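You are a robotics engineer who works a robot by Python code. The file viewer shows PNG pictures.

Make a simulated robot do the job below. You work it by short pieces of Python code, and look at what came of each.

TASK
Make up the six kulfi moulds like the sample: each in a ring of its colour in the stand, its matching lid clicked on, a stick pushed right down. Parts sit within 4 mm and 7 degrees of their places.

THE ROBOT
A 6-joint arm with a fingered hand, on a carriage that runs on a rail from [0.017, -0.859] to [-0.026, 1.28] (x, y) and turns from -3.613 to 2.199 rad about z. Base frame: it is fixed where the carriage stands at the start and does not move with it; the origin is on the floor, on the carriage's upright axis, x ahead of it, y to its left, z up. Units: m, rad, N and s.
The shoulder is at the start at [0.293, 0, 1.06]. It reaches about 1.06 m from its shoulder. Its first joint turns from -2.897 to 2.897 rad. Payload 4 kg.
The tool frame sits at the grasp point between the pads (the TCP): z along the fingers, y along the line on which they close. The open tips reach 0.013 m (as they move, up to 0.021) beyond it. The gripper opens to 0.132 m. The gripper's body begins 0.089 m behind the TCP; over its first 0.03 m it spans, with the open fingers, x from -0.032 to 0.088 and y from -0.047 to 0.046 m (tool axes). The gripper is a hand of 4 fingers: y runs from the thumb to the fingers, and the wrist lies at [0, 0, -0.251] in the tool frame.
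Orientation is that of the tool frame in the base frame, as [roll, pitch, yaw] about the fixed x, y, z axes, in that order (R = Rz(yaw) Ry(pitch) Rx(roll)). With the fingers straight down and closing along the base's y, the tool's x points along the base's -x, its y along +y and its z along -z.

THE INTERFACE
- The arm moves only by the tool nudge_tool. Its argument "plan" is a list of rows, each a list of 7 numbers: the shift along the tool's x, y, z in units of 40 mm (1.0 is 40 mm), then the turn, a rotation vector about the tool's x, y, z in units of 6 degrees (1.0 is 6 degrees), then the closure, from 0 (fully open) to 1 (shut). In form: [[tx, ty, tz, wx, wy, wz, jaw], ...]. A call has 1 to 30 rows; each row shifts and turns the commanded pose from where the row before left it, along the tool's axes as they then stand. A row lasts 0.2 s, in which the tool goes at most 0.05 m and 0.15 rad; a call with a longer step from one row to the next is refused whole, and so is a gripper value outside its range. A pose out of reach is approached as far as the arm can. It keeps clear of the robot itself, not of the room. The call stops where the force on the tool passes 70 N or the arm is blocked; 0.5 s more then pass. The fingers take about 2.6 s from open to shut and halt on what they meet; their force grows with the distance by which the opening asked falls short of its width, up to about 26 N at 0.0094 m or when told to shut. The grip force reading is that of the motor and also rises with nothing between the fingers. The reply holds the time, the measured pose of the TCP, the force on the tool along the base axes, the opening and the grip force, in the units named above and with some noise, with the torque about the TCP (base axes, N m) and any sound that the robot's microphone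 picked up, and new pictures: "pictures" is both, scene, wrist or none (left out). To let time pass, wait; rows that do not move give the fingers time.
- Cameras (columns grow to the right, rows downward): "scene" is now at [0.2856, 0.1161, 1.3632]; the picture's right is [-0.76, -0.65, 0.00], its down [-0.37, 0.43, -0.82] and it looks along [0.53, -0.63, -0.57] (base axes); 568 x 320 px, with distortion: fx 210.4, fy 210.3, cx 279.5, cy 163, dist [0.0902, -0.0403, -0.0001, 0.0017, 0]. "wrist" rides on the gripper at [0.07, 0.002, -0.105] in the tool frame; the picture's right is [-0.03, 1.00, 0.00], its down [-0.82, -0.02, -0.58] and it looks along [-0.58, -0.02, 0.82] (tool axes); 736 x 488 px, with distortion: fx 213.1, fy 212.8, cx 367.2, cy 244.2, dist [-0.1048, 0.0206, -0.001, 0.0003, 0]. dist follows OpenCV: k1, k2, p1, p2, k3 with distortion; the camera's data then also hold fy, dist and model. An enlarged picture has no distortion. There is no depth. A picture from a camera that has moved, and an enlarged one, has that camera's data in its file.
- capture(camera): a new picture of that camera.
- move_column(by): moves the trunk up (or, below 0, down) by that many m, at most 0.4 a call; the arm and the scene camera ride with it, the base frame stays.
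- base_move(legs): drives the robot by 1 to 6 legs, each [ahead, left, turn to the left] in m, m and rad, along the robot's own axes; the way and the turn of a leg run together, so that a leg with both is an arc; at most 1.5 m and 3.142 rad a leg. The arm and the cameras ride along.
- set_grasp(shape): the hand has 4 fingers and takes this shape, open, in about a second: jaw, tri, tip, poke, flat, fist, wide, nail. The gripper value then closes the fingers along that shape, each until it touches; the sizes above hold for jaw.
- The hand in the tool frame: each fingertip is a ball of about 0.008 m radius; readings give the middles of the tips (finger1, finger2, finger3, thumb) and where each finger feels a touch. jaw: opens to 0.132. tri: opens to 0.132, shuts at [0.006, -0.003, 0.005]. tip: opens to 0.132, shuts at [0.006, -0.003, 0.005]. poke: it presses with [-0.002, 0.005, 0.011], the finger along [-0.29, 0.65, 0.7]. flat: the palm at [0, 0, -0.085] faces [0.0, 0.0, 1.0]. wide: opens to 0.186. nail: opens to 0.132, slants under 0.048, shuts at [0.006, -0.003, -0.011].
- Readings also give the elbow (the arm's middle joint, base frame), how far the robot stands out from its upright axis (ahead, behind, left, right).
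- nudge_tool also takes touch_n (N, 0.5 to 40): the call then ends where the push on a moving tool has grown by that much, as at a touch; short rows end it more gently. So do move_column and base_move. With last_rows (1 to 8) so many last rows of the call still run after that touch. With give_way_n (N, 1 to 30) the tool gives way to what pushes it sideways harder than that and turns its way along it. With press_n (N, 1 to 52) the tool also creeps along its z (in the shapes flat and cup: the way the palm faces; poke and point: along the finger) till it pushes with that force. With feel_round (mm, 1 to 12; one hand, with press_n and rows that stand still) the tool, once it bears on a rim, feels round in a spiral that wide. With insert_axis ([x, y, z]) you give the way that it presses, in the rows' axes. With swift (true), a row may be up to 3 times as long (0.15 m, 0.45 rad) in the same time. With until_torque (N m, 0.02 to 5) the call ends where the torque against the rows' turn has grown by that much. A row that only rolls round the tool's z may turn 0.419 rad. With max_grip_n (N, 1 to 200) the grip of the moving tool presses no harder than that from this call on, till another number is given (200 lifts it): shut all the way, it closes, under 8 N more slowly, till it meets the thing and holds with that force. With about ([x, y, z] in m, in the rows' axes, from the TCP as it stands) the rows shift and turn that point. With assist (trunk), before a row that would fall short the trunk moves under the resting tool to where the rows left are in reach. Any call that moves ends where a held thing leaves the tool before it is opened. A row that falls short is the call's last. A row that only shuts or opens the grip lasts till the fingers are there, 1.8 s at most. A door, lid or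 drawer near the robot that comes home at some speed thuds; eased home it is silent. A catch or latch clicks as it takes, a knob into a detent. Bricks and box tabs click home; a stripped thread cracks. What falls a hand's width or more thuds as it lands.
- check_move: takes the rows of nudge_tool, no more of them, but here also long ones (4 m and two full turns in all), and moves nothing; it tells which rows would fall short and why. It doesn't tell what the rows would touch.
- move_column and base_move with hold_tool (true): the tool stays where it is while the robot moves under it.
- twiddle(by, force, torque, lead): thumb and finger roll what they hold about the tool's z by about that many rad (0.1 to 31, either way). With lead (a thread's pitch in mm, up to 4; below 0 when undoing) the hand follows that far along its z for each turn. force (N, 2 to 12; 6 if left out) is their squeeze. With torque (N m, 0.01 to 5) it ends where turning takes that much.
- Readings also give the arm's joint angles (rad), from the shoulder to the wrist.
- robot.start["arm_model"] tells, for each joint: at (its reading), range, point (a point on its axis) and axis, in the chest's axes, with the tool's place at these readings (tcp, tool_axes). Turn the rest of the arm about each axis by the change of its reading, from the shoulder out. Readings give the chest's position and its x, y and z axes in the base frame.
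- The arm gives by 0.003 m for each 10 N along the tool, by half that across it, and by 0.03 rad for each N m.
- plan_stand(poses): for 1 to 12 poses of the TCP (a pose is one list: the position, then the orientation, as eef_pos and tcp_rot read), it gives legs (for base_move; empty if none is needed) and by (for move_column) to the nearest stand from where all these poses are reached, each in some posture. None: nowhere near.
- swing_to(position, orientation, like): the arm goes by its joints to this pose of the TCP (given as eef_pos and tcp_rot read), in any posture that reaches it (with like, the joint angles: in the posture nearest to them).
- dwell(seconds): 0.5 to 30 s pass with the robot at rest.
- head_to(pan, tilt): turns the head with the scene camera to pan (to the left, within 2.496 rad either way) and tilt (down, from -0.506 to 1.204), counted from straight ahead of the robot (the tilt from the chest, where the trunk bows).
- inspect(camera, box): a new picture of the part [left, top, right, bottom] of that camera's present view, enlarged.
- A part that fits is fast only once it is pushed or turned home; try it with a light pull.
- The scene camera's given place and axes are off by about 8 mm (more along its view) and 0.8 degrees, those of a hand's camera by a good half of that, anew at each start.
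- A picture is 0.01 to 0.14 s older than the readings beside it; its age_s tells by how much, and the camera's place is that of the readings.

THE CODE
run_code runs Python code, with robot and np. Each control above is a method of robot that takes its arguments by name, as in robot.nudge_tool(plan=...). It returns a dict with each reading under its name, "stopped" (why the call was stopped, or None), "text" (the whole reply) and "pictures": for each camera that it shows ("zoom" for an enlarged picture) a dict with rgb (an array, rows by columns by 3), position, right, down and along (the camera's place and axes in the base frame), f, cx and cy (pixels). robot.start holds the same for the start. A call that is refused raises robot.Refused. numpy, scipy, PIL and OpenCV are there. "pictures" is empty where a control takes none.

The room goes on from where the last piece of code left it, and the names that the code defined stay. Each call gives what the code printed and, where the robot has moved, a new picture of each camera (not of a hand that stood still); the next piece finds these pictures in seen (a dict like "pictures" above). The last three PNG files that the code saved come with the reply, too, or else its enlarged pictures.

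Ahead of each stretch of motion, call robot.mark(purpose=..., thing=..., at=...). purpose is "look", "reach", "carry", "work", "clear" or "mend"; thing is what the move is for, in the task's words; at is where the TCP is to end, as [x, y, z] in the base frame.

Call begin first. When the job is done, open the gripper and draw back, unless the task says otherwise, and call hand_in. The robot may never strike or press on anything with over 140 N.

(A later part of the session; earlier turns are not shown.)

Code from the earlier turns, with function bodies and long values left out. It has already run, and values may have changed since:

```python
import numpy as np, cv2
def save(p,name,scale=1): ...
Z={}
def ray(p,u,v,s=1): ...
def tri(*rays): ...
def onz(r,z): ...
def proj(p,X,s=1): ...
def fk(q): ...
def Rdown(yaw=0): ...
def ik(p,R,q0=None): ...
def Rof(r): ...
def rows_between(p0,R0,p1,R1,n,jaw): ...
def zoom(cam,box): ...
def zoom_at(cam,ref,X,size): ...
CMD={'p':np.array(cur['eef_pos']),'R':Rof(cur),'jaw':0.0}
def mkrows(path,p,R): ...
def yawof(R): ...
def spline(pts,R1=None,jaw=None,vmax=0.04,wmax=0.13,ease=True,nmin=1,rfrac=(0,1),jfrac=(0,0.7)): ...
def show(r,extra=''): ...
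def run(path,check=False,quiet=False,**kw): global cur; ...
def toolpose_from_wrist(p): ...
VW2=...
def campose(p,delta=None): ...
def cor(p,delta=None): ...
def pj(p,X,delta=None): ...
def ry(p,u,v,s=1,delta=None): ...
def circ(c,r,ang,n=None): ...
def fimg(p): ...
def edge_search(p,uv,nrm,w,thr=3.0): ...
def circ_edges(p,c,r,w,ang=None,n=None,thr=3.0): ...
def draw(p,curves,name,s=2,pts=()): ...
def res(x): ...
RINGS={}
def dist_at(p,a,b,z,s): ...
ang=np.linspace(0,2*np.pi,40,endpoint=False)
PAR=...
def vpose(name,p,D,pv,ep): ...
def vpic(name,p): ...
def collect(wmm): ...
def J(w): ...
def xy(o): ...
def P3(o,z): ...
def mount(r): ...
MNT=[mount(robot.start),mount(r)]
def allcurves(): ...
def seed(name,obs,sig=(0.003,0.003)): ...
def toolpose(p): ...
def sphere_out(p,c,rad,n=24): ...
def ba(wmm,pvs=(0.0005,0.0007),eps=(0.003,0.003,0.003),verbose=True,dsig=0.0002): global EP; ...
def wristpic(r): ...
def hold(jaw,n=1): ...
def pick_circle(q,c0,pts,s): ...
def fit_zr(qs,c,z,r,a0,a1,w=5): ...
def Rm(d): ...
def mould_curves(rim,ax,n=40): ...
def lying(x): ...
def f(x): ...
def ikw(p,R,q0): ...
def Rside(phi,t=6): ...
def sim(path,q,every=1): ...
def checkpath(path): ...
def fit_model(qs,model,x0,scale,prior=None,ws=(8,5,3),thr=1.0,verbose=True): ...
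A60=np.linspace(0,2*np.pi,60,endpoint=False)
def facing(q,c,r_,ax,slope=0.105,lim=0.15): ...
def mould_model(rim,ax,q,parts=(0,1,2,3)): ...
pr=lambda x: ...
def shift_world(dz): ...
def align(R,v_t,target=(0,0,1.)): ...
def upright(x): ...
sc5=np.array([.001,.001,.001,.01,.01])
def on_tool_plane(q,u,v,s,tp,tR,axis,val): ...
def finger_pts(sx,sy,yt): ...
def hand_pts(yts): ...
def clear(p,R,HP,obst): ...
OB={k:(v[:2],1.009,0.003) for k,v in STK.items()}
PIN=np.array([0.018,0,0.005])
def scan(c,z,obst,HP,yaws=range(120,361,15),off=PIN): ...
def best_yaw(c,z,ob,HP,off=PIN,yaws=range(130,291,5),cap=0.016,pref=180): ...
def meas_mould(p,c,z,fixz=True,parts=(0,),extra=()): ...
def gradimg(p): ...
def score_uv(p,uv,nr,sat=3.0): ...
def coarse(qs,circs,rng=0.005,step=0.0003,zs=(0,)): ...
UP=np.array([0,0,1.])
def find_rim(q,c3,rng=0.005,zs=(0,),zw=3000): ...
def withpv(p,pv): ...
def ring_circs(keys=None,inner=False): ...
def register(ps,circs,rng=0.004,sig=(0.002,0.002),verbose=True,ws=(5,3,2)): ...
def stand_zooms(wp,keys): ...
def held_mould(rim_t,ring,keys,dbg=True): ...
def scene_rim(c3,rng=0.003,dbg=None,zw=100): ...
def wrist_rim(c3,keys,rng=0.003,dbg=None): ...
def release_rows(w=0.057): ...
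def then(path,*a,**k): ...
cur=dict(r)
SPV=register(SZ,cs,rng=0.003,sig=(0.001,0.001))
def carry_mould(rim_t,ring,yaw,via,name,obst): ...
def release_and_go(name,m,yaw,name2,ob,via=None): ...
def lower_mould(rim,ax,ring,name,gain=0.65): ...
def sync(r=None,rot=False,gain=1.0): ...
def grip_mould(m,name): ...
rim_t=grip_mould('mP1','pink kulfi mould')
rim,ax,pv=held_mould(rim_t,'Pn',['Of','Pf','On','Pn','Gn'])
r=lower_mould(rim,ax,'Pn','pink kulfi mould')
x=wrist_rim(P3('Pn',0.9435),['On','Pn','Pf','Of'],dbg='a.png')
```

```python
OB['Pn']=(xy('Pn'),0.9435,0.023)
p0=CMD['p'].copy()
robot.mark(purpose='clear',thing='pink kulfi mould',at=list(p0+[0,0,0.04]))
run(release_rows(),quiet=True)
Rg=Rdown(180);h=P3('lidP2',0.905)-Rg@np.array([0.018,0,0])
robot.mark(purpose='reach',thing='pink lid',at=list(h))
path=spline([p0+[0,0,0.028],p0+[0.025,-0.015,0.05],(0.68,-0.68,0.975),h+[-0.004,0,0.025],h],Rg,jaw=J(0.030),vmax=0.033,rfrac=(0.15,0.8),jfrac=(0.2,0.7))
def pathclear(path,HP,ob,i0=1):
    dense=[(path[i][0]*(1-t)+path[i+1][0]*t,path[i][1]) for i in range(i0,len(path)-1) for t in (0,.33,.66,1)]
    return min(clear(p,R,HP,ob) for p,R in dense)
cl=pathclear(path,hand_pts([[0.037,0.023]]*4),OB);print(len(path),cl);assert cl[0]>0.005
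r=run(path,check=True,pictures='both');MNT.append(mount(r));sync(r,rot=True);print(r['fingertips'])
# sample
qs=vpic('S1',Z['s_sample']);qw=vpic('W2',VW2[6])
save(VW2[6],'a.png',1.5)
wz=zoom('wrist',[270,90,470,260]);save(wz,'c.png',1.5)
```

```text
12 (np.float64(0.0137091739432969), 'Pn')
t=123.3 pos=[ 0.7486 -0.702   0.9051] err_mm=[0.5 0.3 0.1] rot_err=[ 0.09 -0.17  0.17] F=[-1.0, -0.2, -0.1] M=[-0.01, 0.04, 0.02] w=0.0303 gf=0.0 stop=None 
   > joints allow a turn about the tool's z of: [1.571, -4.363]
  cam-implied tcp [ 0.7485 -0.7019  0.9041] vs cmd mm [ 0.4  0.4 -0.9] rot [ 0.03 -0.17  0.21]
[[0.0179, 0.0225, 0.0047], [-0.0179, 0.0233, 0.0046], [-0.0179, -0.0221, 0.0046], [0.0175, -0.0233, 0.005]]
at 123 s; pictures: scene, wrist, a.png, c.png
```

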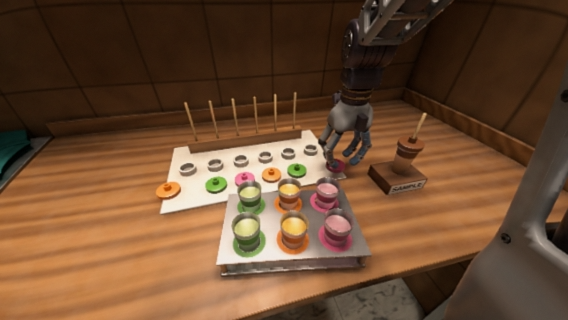

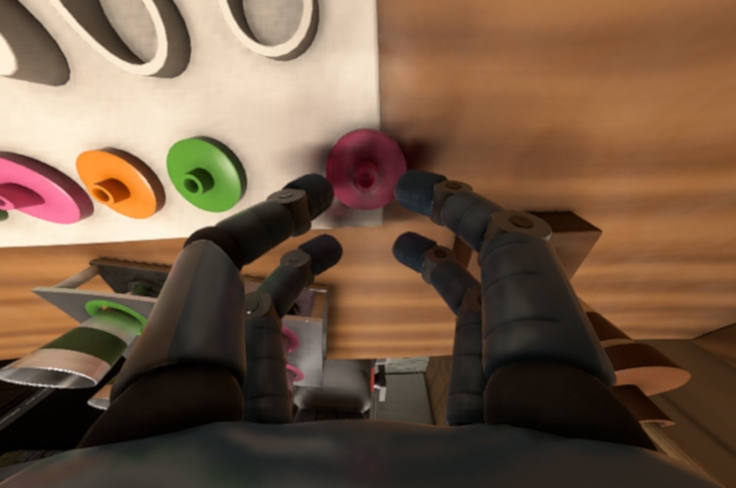

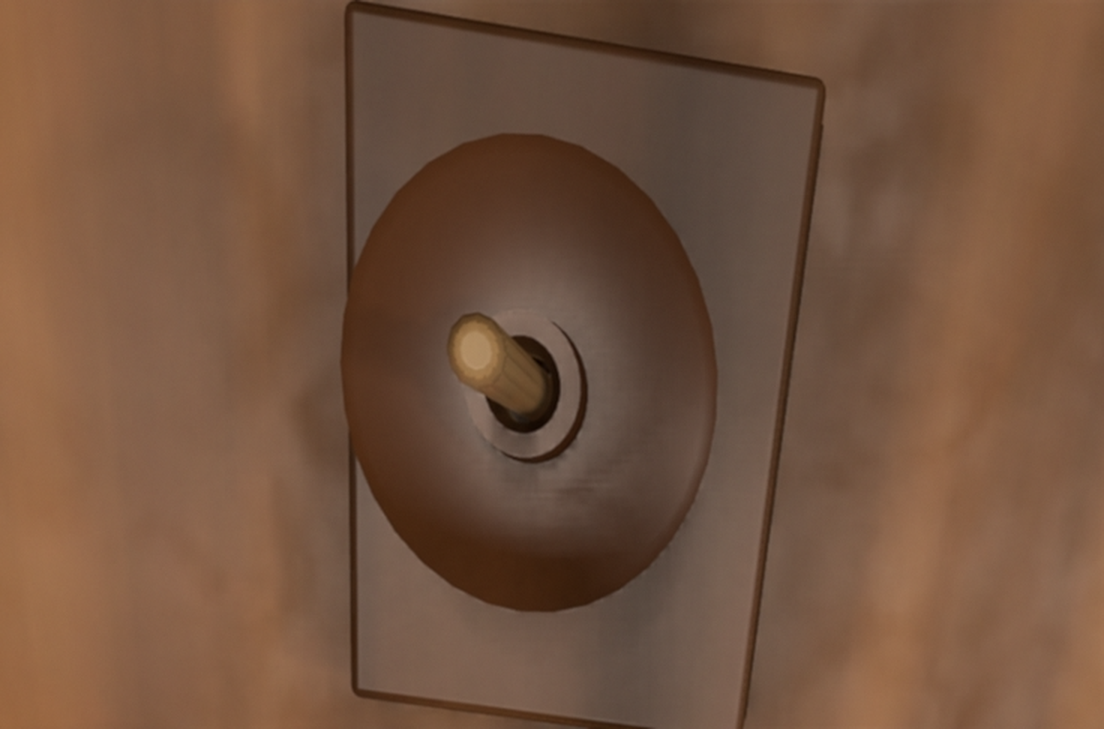

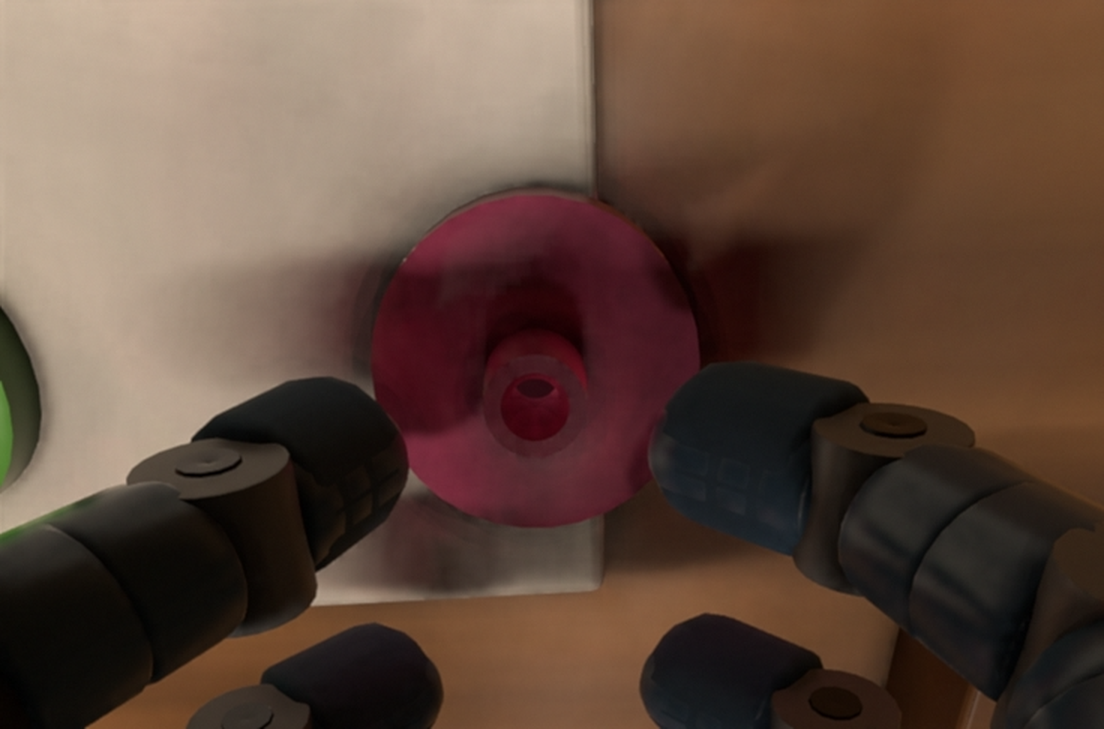

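```python
def scenepic():
    sp=robot.capture(camera='scene')['pictures']['scene'];sp['cam']='scene';return sp
def szoom(X,size=0.1,sp=None):
    sp=sp or scenepic();return withpv(zoom_at('scene',cor(sp),np.array(X),size),SPV)
MOULD={};sp=scenepic()
for k in RINGS:
    sz=szoom(P3(k,0.925),0.1,sp)
    c=find_rim(sz,P3(k,0.9438),rng=0.004)
    x=fit_model([sz],lambda x,q:mould_model(*upright(x),q,parts=(0,1,2)),np.r_[c,0,0],sc5,lambda x:np.r_[(x[2]-0.9438)*500,x[3:]*100],ws=(3,2),thr=1,verbose=False)
    MOULD[k]=x[:3];print(k,x[:3],'off',np.round((x[:2]-xy(k))*1000,1),'tilt',np.round(np.degrees(x[3:]),1))
# sample
nub=tri(ry(qs,597,234,2),ry(qw,523,384,1.5));top=tri(ry(qs,680,50,2),ry(qw,476,349,1.5));print(nub,top)
c=nub[0][:2];zn_=nub[0][2]
for nm,dz,rr_ in [('lid top',0.013,0.0255),('lid bottom',0.0225,0.0255),('band top',0.027,0.0221),('band bot',0.0445,0.0204),('foot',0.100,0.014)]:
    a0=np.degrees(np.arctan2(*(qs['position'][:2]-c)[::-1]))
    x=fit_zr([qs],c,zn_-dz,rr_,a0-70,a0+70,w=4);print(nm,'below nub top',round(zn_-x[0],4),x)
draw(qs,[circ(np.r_[c,zn_-dz],rr_,ang) for dz,rr_ in[(0,0.0074),(0.013,0.0255),(0.0225,0.0255),(0.027,0.0221),(0.0445,0.0204),(0.1,0.014)]],'a.png',2)
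def lid_circs(top,n=UP,q=None):
    return [(top,0.0255,n,A60),(top+n*0.0131,0.0049,n,A60[::2]),(top+n*0.0131,0.0074,n,A60[::2])]
def find_lid(q,c3,rng=0.004,zs=(0,),zw=300,tilt=False):
    d=coarse([q],lambda q:lid_circs(c3),rng,zs=zs)
    x=fit_model([q],lambda x,q:lid_circs(*upright(x)),np.r_[c3+d,0,0],sc5,lambda x:np.r_[(x[2]-c3[2]-d[2])*zw,x[3:]*(5 if tilt else 1000)],ws=(4,3,2),thr=0.5)
    return upright(x)
wz=zoom_at('wrist',cor(wristpic(cur)),P3('lidP2',0.87),0.08)
c,n=find_lid(wz,P3('lidP2',PAR['zl']),zs=(-0.001,0,0.001));print(c,n,xy('lidP2'))
draw(wz,[circ(*k[:2],ang,k[2]) for k in lid_circs(c,n)],'c.png',1.25);
```

```text
fit n 48 med 0.63 inl 0.79
Gf [ 0.6482 -0.4585  0.9427] off [-0.1 -0.3] tilt [0.5 0.1]
  fit n 50 med 0.34 inl 0.82
Of [ 0.6389 -0.5343  0.9424] off [ 2.8 -2. ] tilt [-0.1  0.9]
  fit n 55 med 0.32 inl 0.76
Pf [ 0.6232 -0.6082  0.9434] off [-0.5 -1.9] tilt [ 0.4 -0.2]
  fit n 50 med 0.53 inl 0.68
Gn [ 0.5716 -0.4442  0.9434] off [2.3 1.1] tilt [0.1 0.1]
  fit n 44 med 0.47 inl 0.84
On [ 0.5561 -0.5203  0.9438] off [-0.9 -1. ] tilt [ 0.2 -0.2]
  fit n 57 med 0.35 inl 0.79
Pn [ 0.5449 -0.5921  0.9436] off [0.1 1.1] tilt [ 0.7 -0.3]
(array([ 0.688 , -0.8274,  0.9802]), [np.float64(0.0003922371782427923), np.float64(0.00039223717824285573)]) (array([ 0.6879, -0.8275,  1.0345]), [np.float64(9.621875336605793e-05), np.float64(9.621875336593095e-05)])
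lid top below nub top 0.0135 [0.9667 0.0252]
lid bottom below nub top 0.023 [0.9572 0.0254]
band top below nub top 0.0263 [0.9539 0.0233]
band bot below nub top 0.045 [0.9352 0.0201]
foot below nub top 0.097 [0.8832 0.0142]
  fit n 113 med 0.31 inl 0.93
[ 0.767  -0.7023  0.868 ] [0.0001 0.0001 1.    ] [ 0.7661 -0.7023]
at 123 s; pictures: a.png, c.png
```

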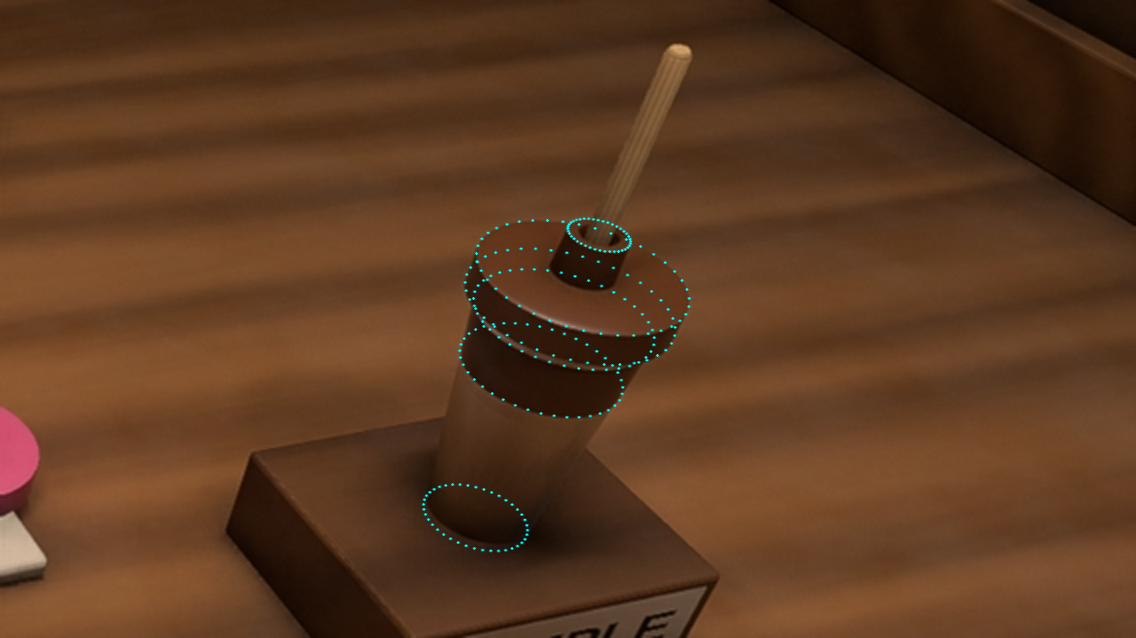

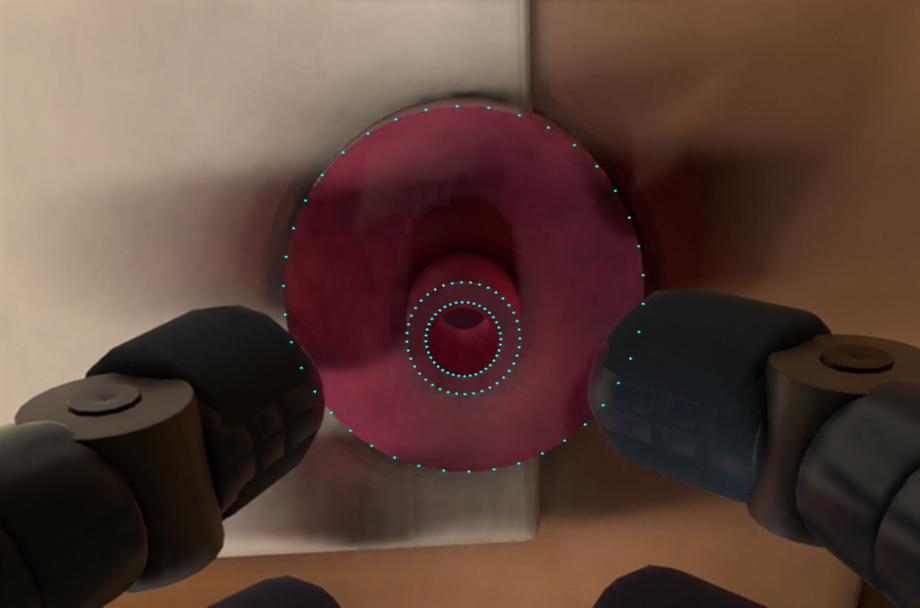

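```python
def grip_lid(l,name,fN=10):
    c3=P3(l,PAR['zl'])
    wz=zoom_at('wrist',cor(wristpic(cur)),c3,0.08)
    c,n=find_lid(wz,c3,zs=(-0.001,0,0.001));print('  lid seen',c,'map',c3)
    assert np.linalg.norm(c-c3)<0.004
    Rg=Rdown(round(yawof(CMD['R'])/5)*5);g=np.r_[c[:2],(c[2]+c3[2])/2+0.0086]-Rg@(PIN+[0,-0.0005,0])
    robot.mark(purpose='reach',thing=name,at=list(g))
    h0=CMD['p'][2]-g[2]
    path=[(g+[0,0,h],Rg,J(0.028)) for h in (h0-0.008,0.007,0.002,0,0)]
    path+=[(g,Rg,J(w)) for w in (0.020,0.014,0.008,0.0)]
    r=run(path,max_grip_n=fN,pictures='both');MNT.append(mount(r));print(r['fingertips'])
    wp=sync(r,rot=True);tp,tR=toolpose(wp)
    wz=zoom('wrist',[280,120,450,250])
    c,n=find_lid(wz,tp+tR@np.array([0.018,-0.0004,0.0136]),zs=(-0.002,-0.001,0,0.001,0.002),zw=100,tilt=True)
    lid_t=tR.T@(c-tp);print('  lid in tool',lid_t,'tilt',np.degrees(n[:2]))
    draw(wz,[circ(*k[:2],ang,k[2]) for k in lid_circs(c,n)],'c.png',1.25)
    return lid_t
lid_t=grip_lid('lidP2','pink lid')
save(szoom(P3('lidP2',0.885),0.09),'b.png',1.6)
```

```text
fit n 113 med 0.27 inl 0.94
  lid seen [ 0.7671 -0.7023  0.868 ] map [ 0.7661 -0.7023  0.8667]
t=125.8 pos=[ 0.7483 -0.7037  0.8835] err_mm=[-0.8 -0.9  2.5] rot_err=[ 0.09 -0.29  0.17] F=[-0.7, -1.5, 1.6] M=[0.0, -0.07, -0.04] w=0.0132 gf=10.0 stop=None 
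   > mean force: [-0.09, -0.03, 0.68]
   > touch: [[0.0179, 0.0067, 0.004], -, -, [0.0183, -0.008, 0.0038]]
   > joints allow a turn about the tool's z of: [1.571, -4.363]
[[0.0181, 0.0124, 0.0045], [-0.0183, 0.0071, 0.0011], [-0.0182, -0.0057, 0.001], [0.0183, -0.0128, 0.0042]]
  cam-implied tcp [ 0.7465 -0.7041  0.8812] vs cmd mm [-2.5 -1.3  0.2] rot [ 0.08 -0.34  0.19]
  fit n 108 med 0.31 inl 0.91
  lid in tool [ 0.0188 -0.0004  0.0143] tilt [ 0.0391 -0.3126]
at 126 s; pictures: scene, wrist, c.png, b.png
```

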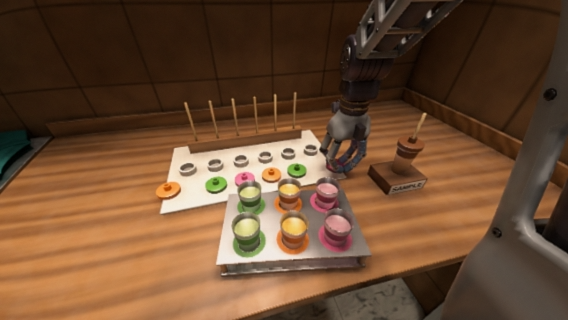

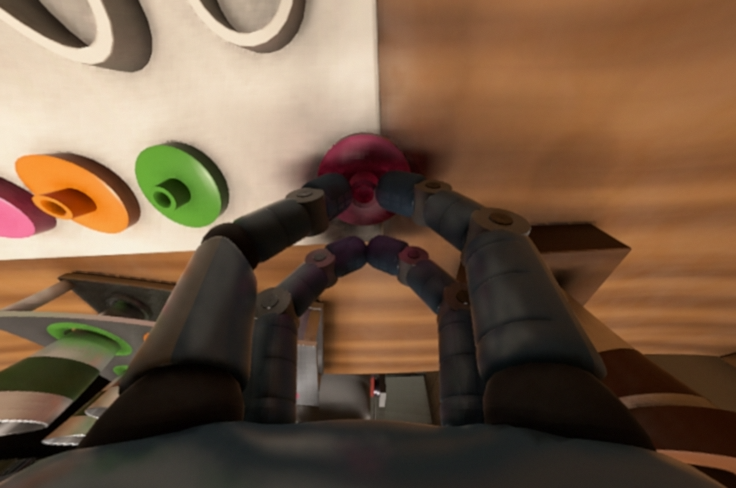

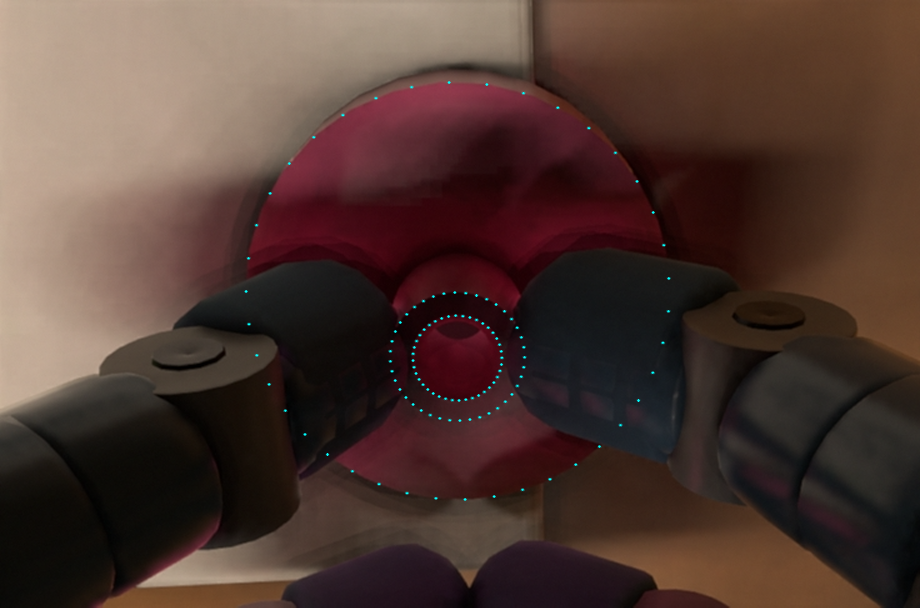

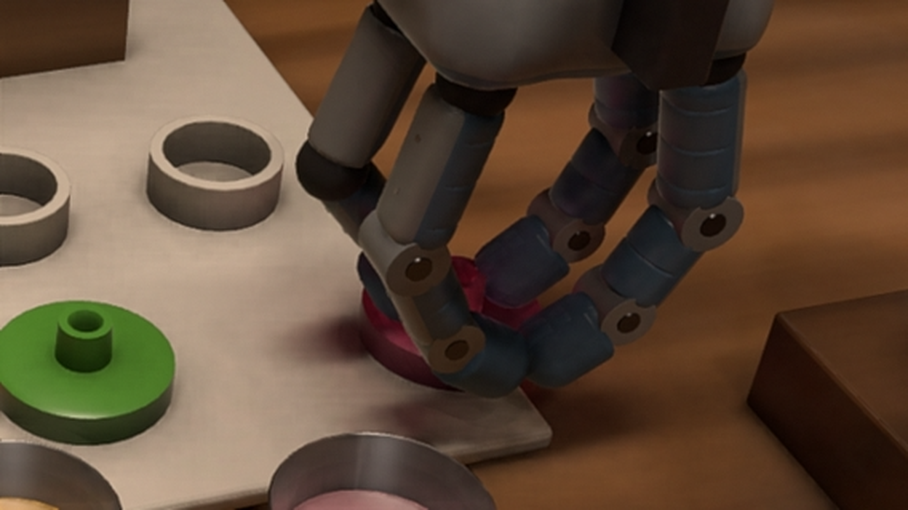

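```python
ZR=0.9435
def remap(keys):
    sp=scenepic()
    for k in keys:
        sz=szoom(P3(k,0.925),0.1,sp)
        x=fit_model([sz],lambda x,q:mould_model(np.r_[x,ZR],UP,q,parts=(0,1,2)),MOULD[k][:2],np.full(2,.001),None,ws=(4,3,2),thr=1,verbose=False)
        MOULD[k]=np.r_[x,ZR];print('  mould',k,MOULD[k],'off',np.round((x-xy(k))*1000,1))
remap(RINGS)
def carry_lid(lid_t,ring,name,yaw=180,via=None):
    g=CMD['p'].copy();Rp=Rdown(yaw);tgt=MOULD[ring]+[0,0,0.0095+0.010]-Rp@lid_t
    robot.mark(purpose='carry',thing=name,at=list(tgt))
    dv=tgt-g;dv[2]=0;L=np.linalg.norm(dv);dv/=L
    pts=via(g,tgt) if via else [g+[0,0,0.025],np.r_[(g+dv*0.03)[:2],0.975],np.r_[(tgt-dv*0.04)[:2],0.998]]
    path=spline(pts+[tgt],Rp,vmax=0.032,rfrac=(0.15,0.8))
    HPc=hand_pts([[0.013],[0.007],[0.007],[0.013]]);ring_=circ(lid_t+[0,0,0.006],0.022,A60[::3])
    HP=(np.vstack([HPc[0],ring_]),np.r_[HPc[1],np.full(len(ring_),0.0035)])
    cl=pathclear(path,HP,OB,0);print('  rows',len(path),'clearance',cl);assert cl[0]>0.006
    r=run(path,check=True,pictures='both');MNT.append(mount(r));sync(r,rot=True)
    assert r['grip_force']>7 and r['width']>0.008
LIDDED={}
def stand_circs(skip=()):
    L=ring_circs()
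    for k in RINGS:
        if k in skip: continue
        L+=lid_circs(*LIDDED[k]) if k in LIDDED else [(MOULD[k],0.0227,UP,A60)]
    return L
def reg_stand(skip=()):
    wp=wristpic(cur);q=cor(wp);zs_=[]
    for k in RINGS:
        X=P3(k,0.915);uv=proj(q,X)[0]
        if 0<uv[0]<736 and 0<uv[1]<400 and (X-q['position'])@q['along']>0.03: zs_.append(zoom_at('wrist',q,X,0.11))
    return register(zs_,stand_circs(skip)),zs_
def held_lid(lid_t,ring,dbg=True):
    pv,zs_=reg_stand(skip=(ring,));wp=wristpic(cur);tp,tR=toolpose(wp);c0=tp+tR@lid_t+pv[:3]
    wz=withpv(zoom_at('wrist',cor(wp),c0,0.08),pv);sz=szoom(c0-[0,0,0.015],0.09)
    c,n=find_lid(wz,c0,zs=(-0.001,0,0.001),zw=100,tilt=True);print('  wrist only',c,np.round(np.degrees(n[:2]),1))
    def model(x,q):
        c,n=upright(x)
        if q is wz: return lid_circs(c,n)
        return [(c,0.0255,n,A60),(c-n*0.0095,0.0255,n,facing(q,c-n*0.0095,0.0255,n,slope=0))]
    x=fit_model([wz,sz],model,np.r_[c,n[:2]],sc5,None,ws=(3,2),thr=1)
    c,n=upright(x);print('  lid',c,'tilt',np.round(np.degrees(n[:2]),1),'mould',MOULD[ring],'d mm',np.round((c-MOULD[ring])*1000,1))
    if dbg:
        cv=[circ(*k[:2],ang,k[2]) for k in lid_circs(c,n)]
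        draw(withpv(zoom('wrist',[190,0,550,270]),pv),cv+[circ(*k[:2],ang,k[2]) for k in stand_circs((ring,))],'a.png',1.4)
        draw(sz,cv[:1]+[circ(c-n*0.0095,0.0255,ang,n),circ(MOULD[ring],0.0227,ang)],'b.png',1.6)
    return c,n
carry_lid(lid_t,'Pf','pink lid')
c,n=held_lid(lid_t,'Pf')
```

```text
mould Gf [ 0.6473 -0.4584  0.9435] off [-0.9 -0.2]
  mould Of [ 0.638  -0.5343  0.9435] off [ 2. -2.]
  mould Pf [ 0.6231 -0.608   0.9435] off [-0.7 -1.8]
  mould Gn [ 0.5715 -0.4442  0.9435] off [2.2 1.1]
  mould On [ 0.5563 -0.5202  0.9435] off [-0.7 -1. ]
  mould Pn [ 0.5448 -0.5921  0.9435] off [-0.   1.1]
  rows 10 clearance (np.float64(0.009999999999999957), 'Pf')
t=128.2 pos=[ 0.6075 -0.6079  0.9782] err_mm=[3.3 0.5 0.9] rot_err=[0.09 0.06 0.06] F=[0.3, 0.3, 0.2] M=[-0.01, 0.02, 0.0] w=0.0129 gf=9.3 stop=None 
   > touch: [[0.0182, 0.0073, 0.0035], -, -, [0.0192, -0.0081, 0.0056]]
   > joints allow a turn about the tool's z of: [1.396, -4.538]
  cam-implied tcp [ 0.6071 -0.6081  0.9783] vs cmd mm [2.8 0.3 0.9] rot [0.09 0.06 0.14]
  reg [ 0.9 -0.2 -1.8  0.5  9.7  2.4] n 559 med 0.37
  fit n 109 med 0.31 inl 0.85
  wrist only [ 0.6258 -0.6077  0.9619] [ 0.9 -0.1]
  fit n 126 med 0.39 inl 0.86
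  lid [ 0.6259 -0.6076  0.9621] tilt [ 0.8 -0.3] mould [ 0.6231 -0.608   0.9435] d mm [ 2.8  0.4 18.6]
at 128 s; pictures: scene, wrist, a.png, b.png
```

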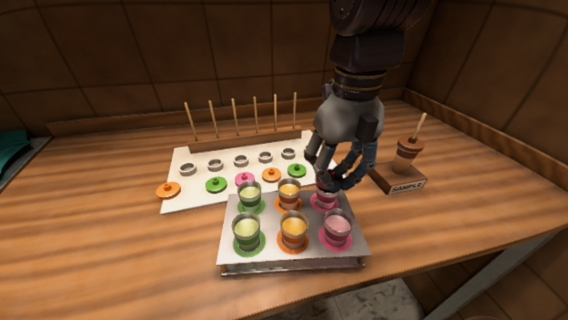

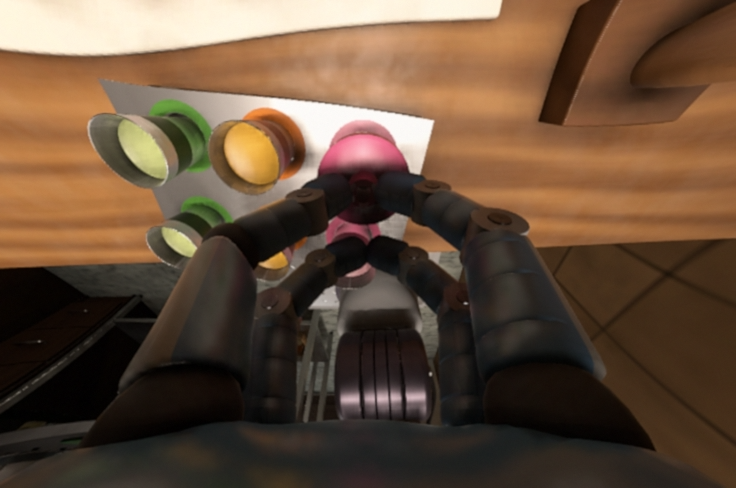

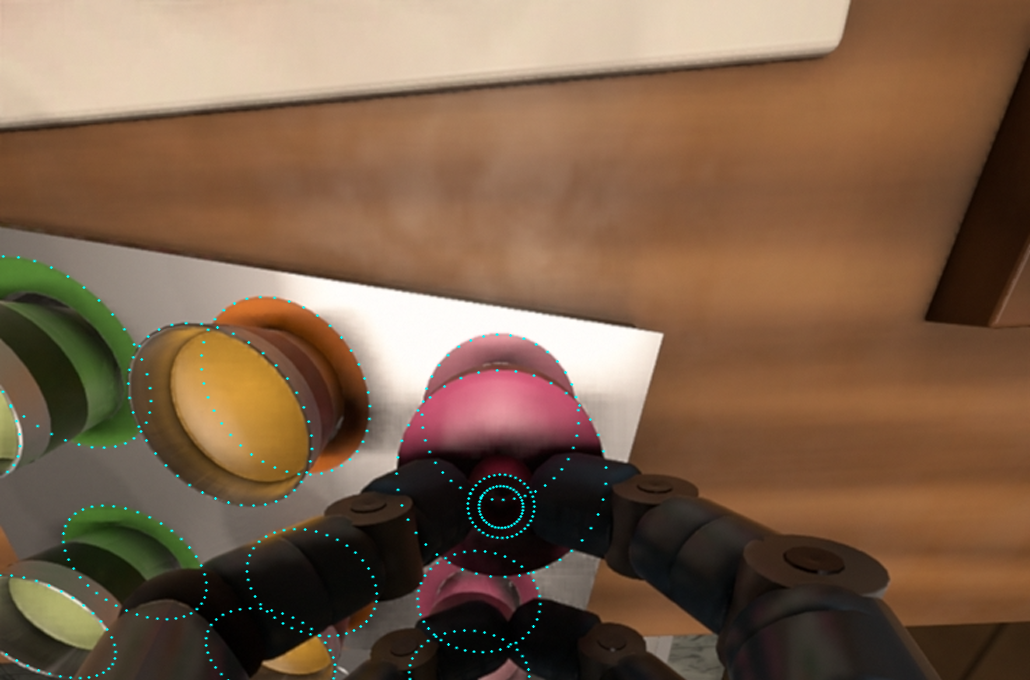

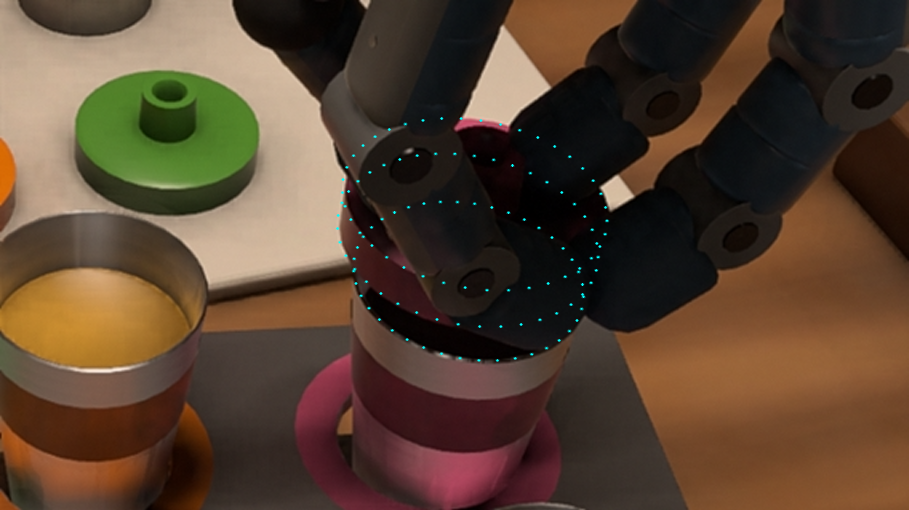

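```python
def approach_lid(c,ring,name,gap=0.002,gain=0.75):
    p0=CMD['p'].copy();d=MOULD[ring]+[0,0,0.0095+gap]-c;d[:2]*=gain
    robot.mark(purpose='carry',thing=name,at=list(p0+d))
    r=run([(p0+d*[1,1,0.5],CMD['R'],1.0),(p0+d,CMD['R'],1.0)],pictures='both');sync(r)
approach_lid(c,'Pf','pink lid')
c,n=held_lid(lid_t,'Pf')
```

```text
t=128.9 pos=[ 0.6056 -0.6081  0.9722] err_mm=[0.6 0.3 1. ] rot_err=[0.07 0.04 0.02] F=[0.8, 0.6, -0.1] M=[-0.02, 0.02, 0.0] w=0.0129 gf=10.2 stop=None 
   > touch: [[0.0183, 0.0078, 0.0038], -, -, [0.019, -0.0082, 0.0052]]
   > joints allow a turn about the tool's z of: [1.396, -4.538]
  cam-implied tcp [ 0.6044 -0.6082  0.9701] vs cmd mm [-0.6  0.2 -1.1] rot [ 0.07 -0.05  0.06]
  reg [ 0.9 -0.4 -1.5  2.3  8.4  1.9] n 554 med 0.36
  fit n 109 med 0.33 inl 0.86
  wrist only [ 0.6233 -0.6078  0.9541] [ 0.6 -0.2]
  fit n 139 med 0.39 inl 0.91
  lid [ 0.6232 -0.6078  0.954 ] tilt [ 0.6 -0.1] mould [ 0.6231 -0.608   0.9435] d mm [ 0.2  0.3 10.5]
at 129 s; pictures: scene, wrist, a.png, b.png
```

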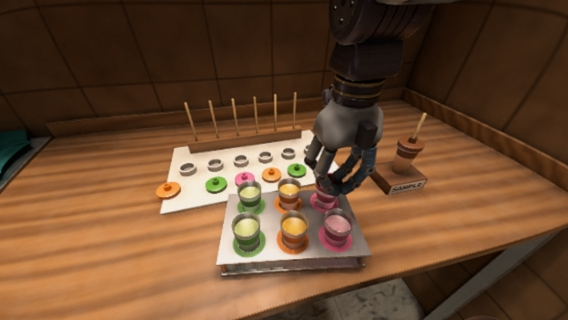

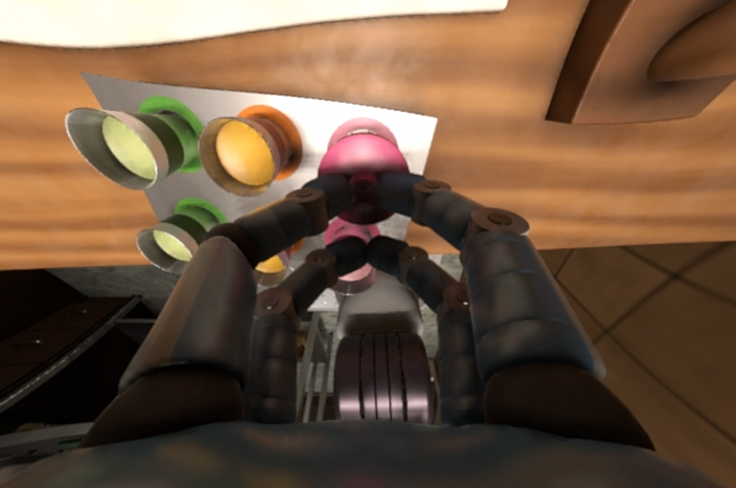

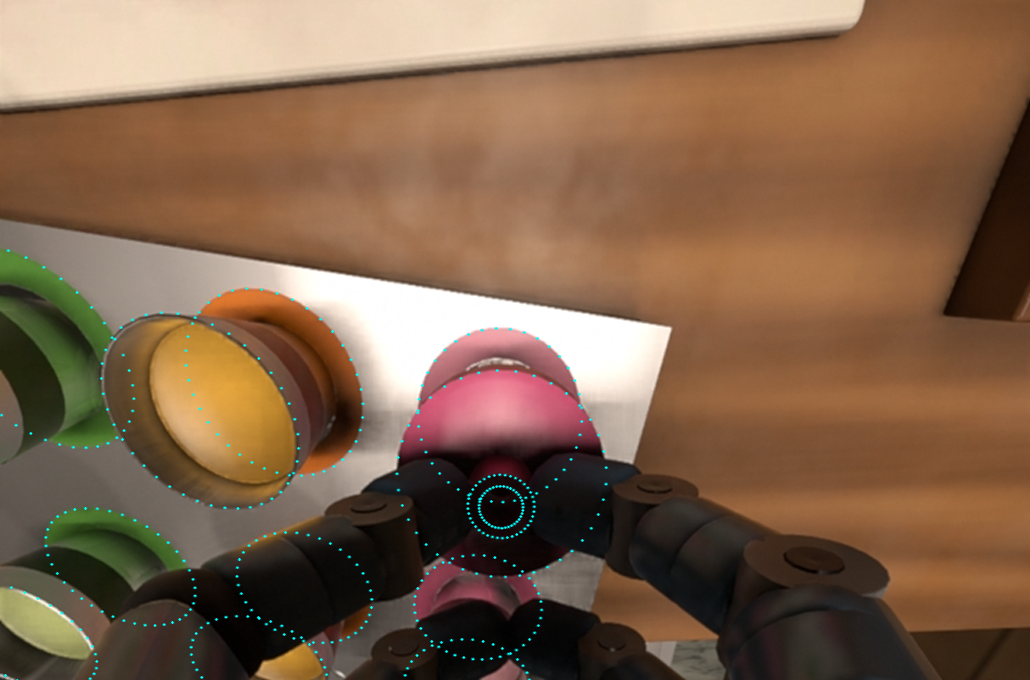

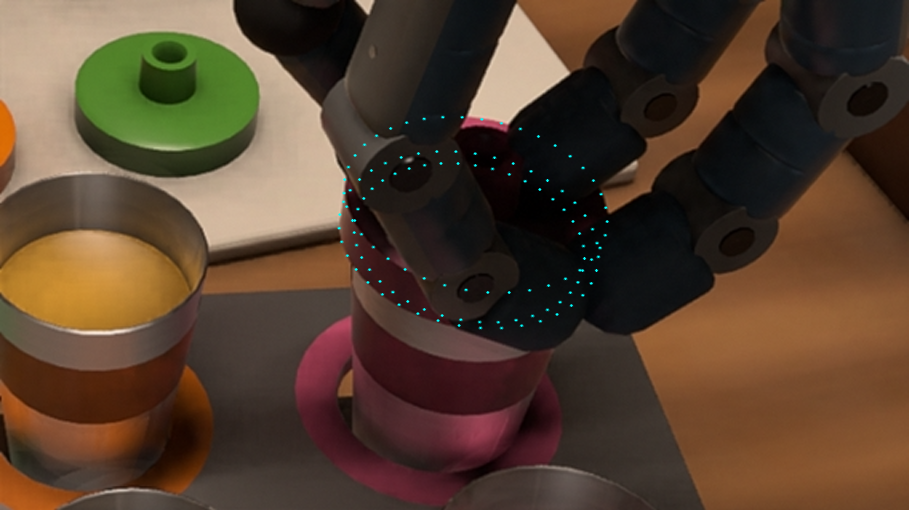

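```python
p0=CMD['p'].copy();R_=CMD['R']
robot.mark(purpose='work',thing='pink lid',at=list(p0-[0,0,0.011]))
r=run([(p0-[0,0,0.002*i],R_,1.0) for i in range(1,9)],touch_n=7,pictures='both');print(r['fingertips'])
tp,tR=toolpose(wristpic(r));print('moved',tp-p0)
c,n=held_lid(lid_t,'Pf')
```

```text
t=130.9 pos=[ 0.6039 -0.6075  0.9624] err_mm=[-0.5  0.7  8.3] rot_err=[0.07 0.04 0.02] F=[-1.1, -0.1, 0.9] M=[-0.01, -0.03, -0.03] w=0.013 gf=10.1 stop=stopped in row 8: the force on the tool changed by as much as was asked; the commanded pose now lies on the row's line, as far along as the tool got 
   > touch: [[0.0178, 0.0067, 0.0042], -, -, [0.0185, -0.0077, 0.0042]]
   > joints allow a turn about the tool's z of: [1.396, -4.538]
   > heard: snap
   > stopped in row 8: the force on the tool changed by as much as was asked; the commanded pose now lies on the row's line, as far along as the tool got
[[0.018, 0.0118, 0.0044], [-0.0183, 0.0071, 0.0011], [-0.0182, -0.0057, 0.001], [0.0188, -0.0124, 0.004]]
moved [ 0.0001  0.0012 -0.008 ]
  reg [-0.2 -1.4 -1.9  3.4  4.6 -0.2] n 519 med 0.32
  fit n 108 med 0.32 inl 0.84
  wrist only [ 0.6227 -0.6073  0.9461] [0.2 0.1]
  fit n 132 med 0.33 inl 0.88
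  lid [ 0.6227 -0.6073  0.946 ] tilt [0.2 0.1] mould [ 0.6231 -0.608   0.9435] d mm [-0.4  0.7  2.5]
at 131 s; pictures: scene, wrist, a.png, b.png
```

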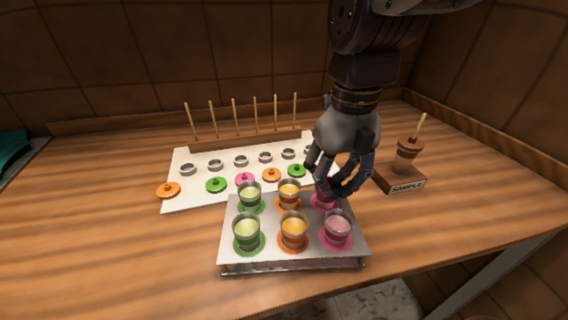

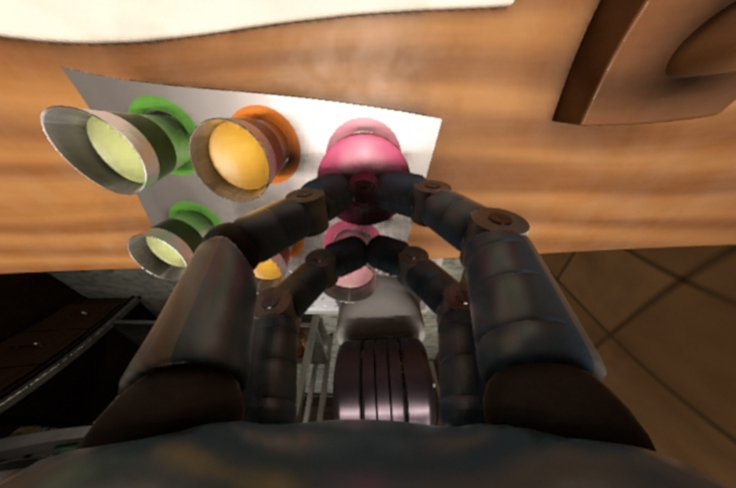

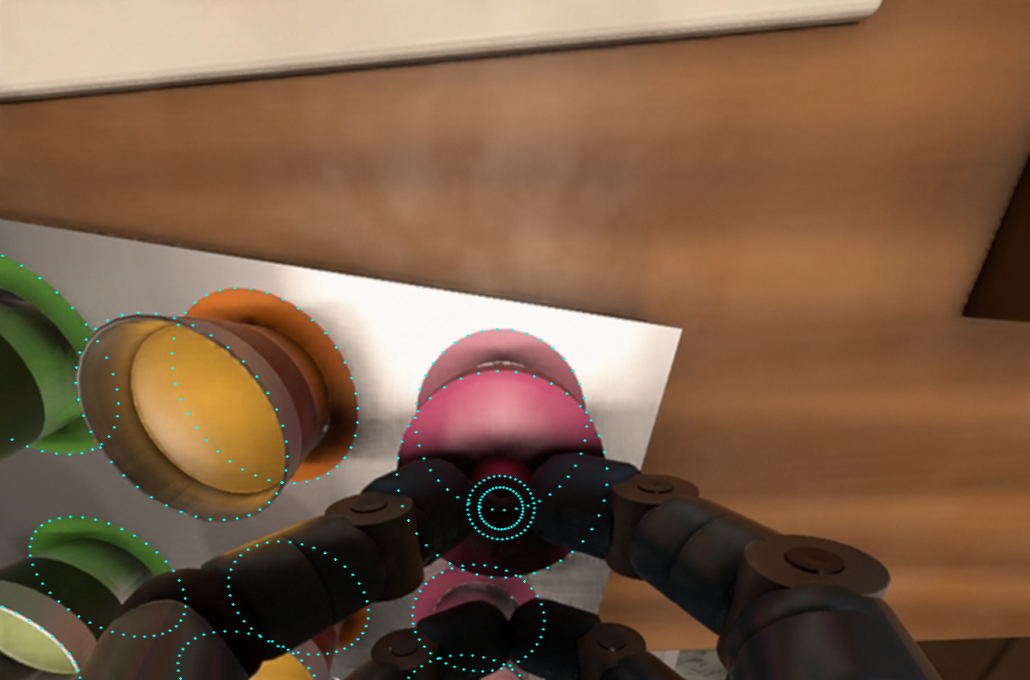

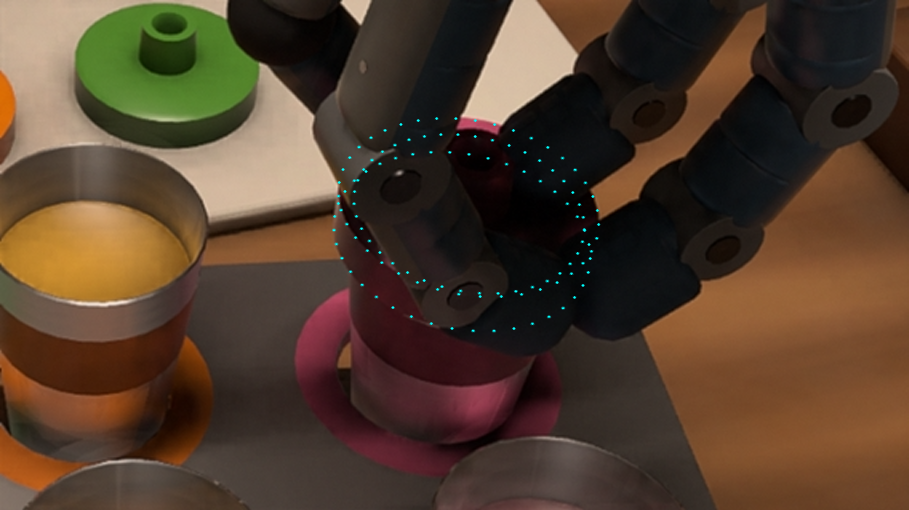

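```python
def band_z(ring,c_xy,z0,dbg=None):
    "rim height judged from the lower edge of the colour band (scene camera)"
    sz=szoom(np.r_[c_xy,0.925],0.09)
    def cs(z): 
        c=np.r_[c_xy,z-0.0293];return [(c,Rm(0.0293)+0.0004,UP,facing(sz,c,0.02,UP,lim=0.25))]
    zs_=np.arange(z0-0.003,z0+0.0071,0.0002)
    S=[]
    for z in zs_:
        c,r_,n,an=cs(z)[0];uv=proj(sz,circ(c,r_,an));t=proj(sz,circ(c,r_,an+1e-3))-uv;t/=np.linalg.norm(t,axis=1)[:,None]
        S.append(score_uv(sz,uv,np.stack([t[:,1],-t[:,0]],1),sat=8))
    z=zs_[np.argmax(S)]
    if dbg: draw(sz,[circ(*cs(z)[0][:2],cs(z)[0][3])],dbg,1.6)
    return z
def pull_check(c,ring,name):
    sync(cur);p0=CMD['p'].copy();R_=CMD['R']
    z0=band_z(ring,c[:2],ZR)
    robot.mark(purpose='work',thing=name,at=list(p0+[0,0,0.004]))
    r=run([(p0+[0,0,0.002],R_,1.0),(p0+[0,0,0.0042],R_,1.0)],pictures='both')
    tp,_=toolpose(wristpic(r));z1=band_z(ring,c[:2]+(tp-p0)[:2],ZR,'b.png');print('  hand rose',round((tp-p0)[2]*1000,1),'mould rose',round((z1-z0)*1000,1),z0,z1)
    return p0,z1-z0
p0,rise=pull_check(c,'Pf','pink lid')
```

```text
cam-implied tcp [ 0.6045 -0.607   0.962 ] vs cmd mm [0.1 1.2 8. ] rot [ 0.11 -0.01  0.09]
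t=131.6 pos=[ 0.6059 -0.6078  0.9667] err_mm=[ 1.4 -0.8  0.5] rot_err=[0.07 0.16 0.02] F=[-0.6, -0.5, -0.8] M=[0.0, 0.03, 0.0] w=0.0129 gf=9.9 stop=None 
   > touch: [[0.0183, 0.0073, 0.0039], -, -, [0.0186, -0.0077, 0.0047]]
   > joints allow a turn about the tool's z of: [1.396, -4.538]
  hand rose 3.4 mould rose 2.2 0.9440999999999996 0.9462999999999994
at 132 s; pictures: scene, wrist, b.png
```

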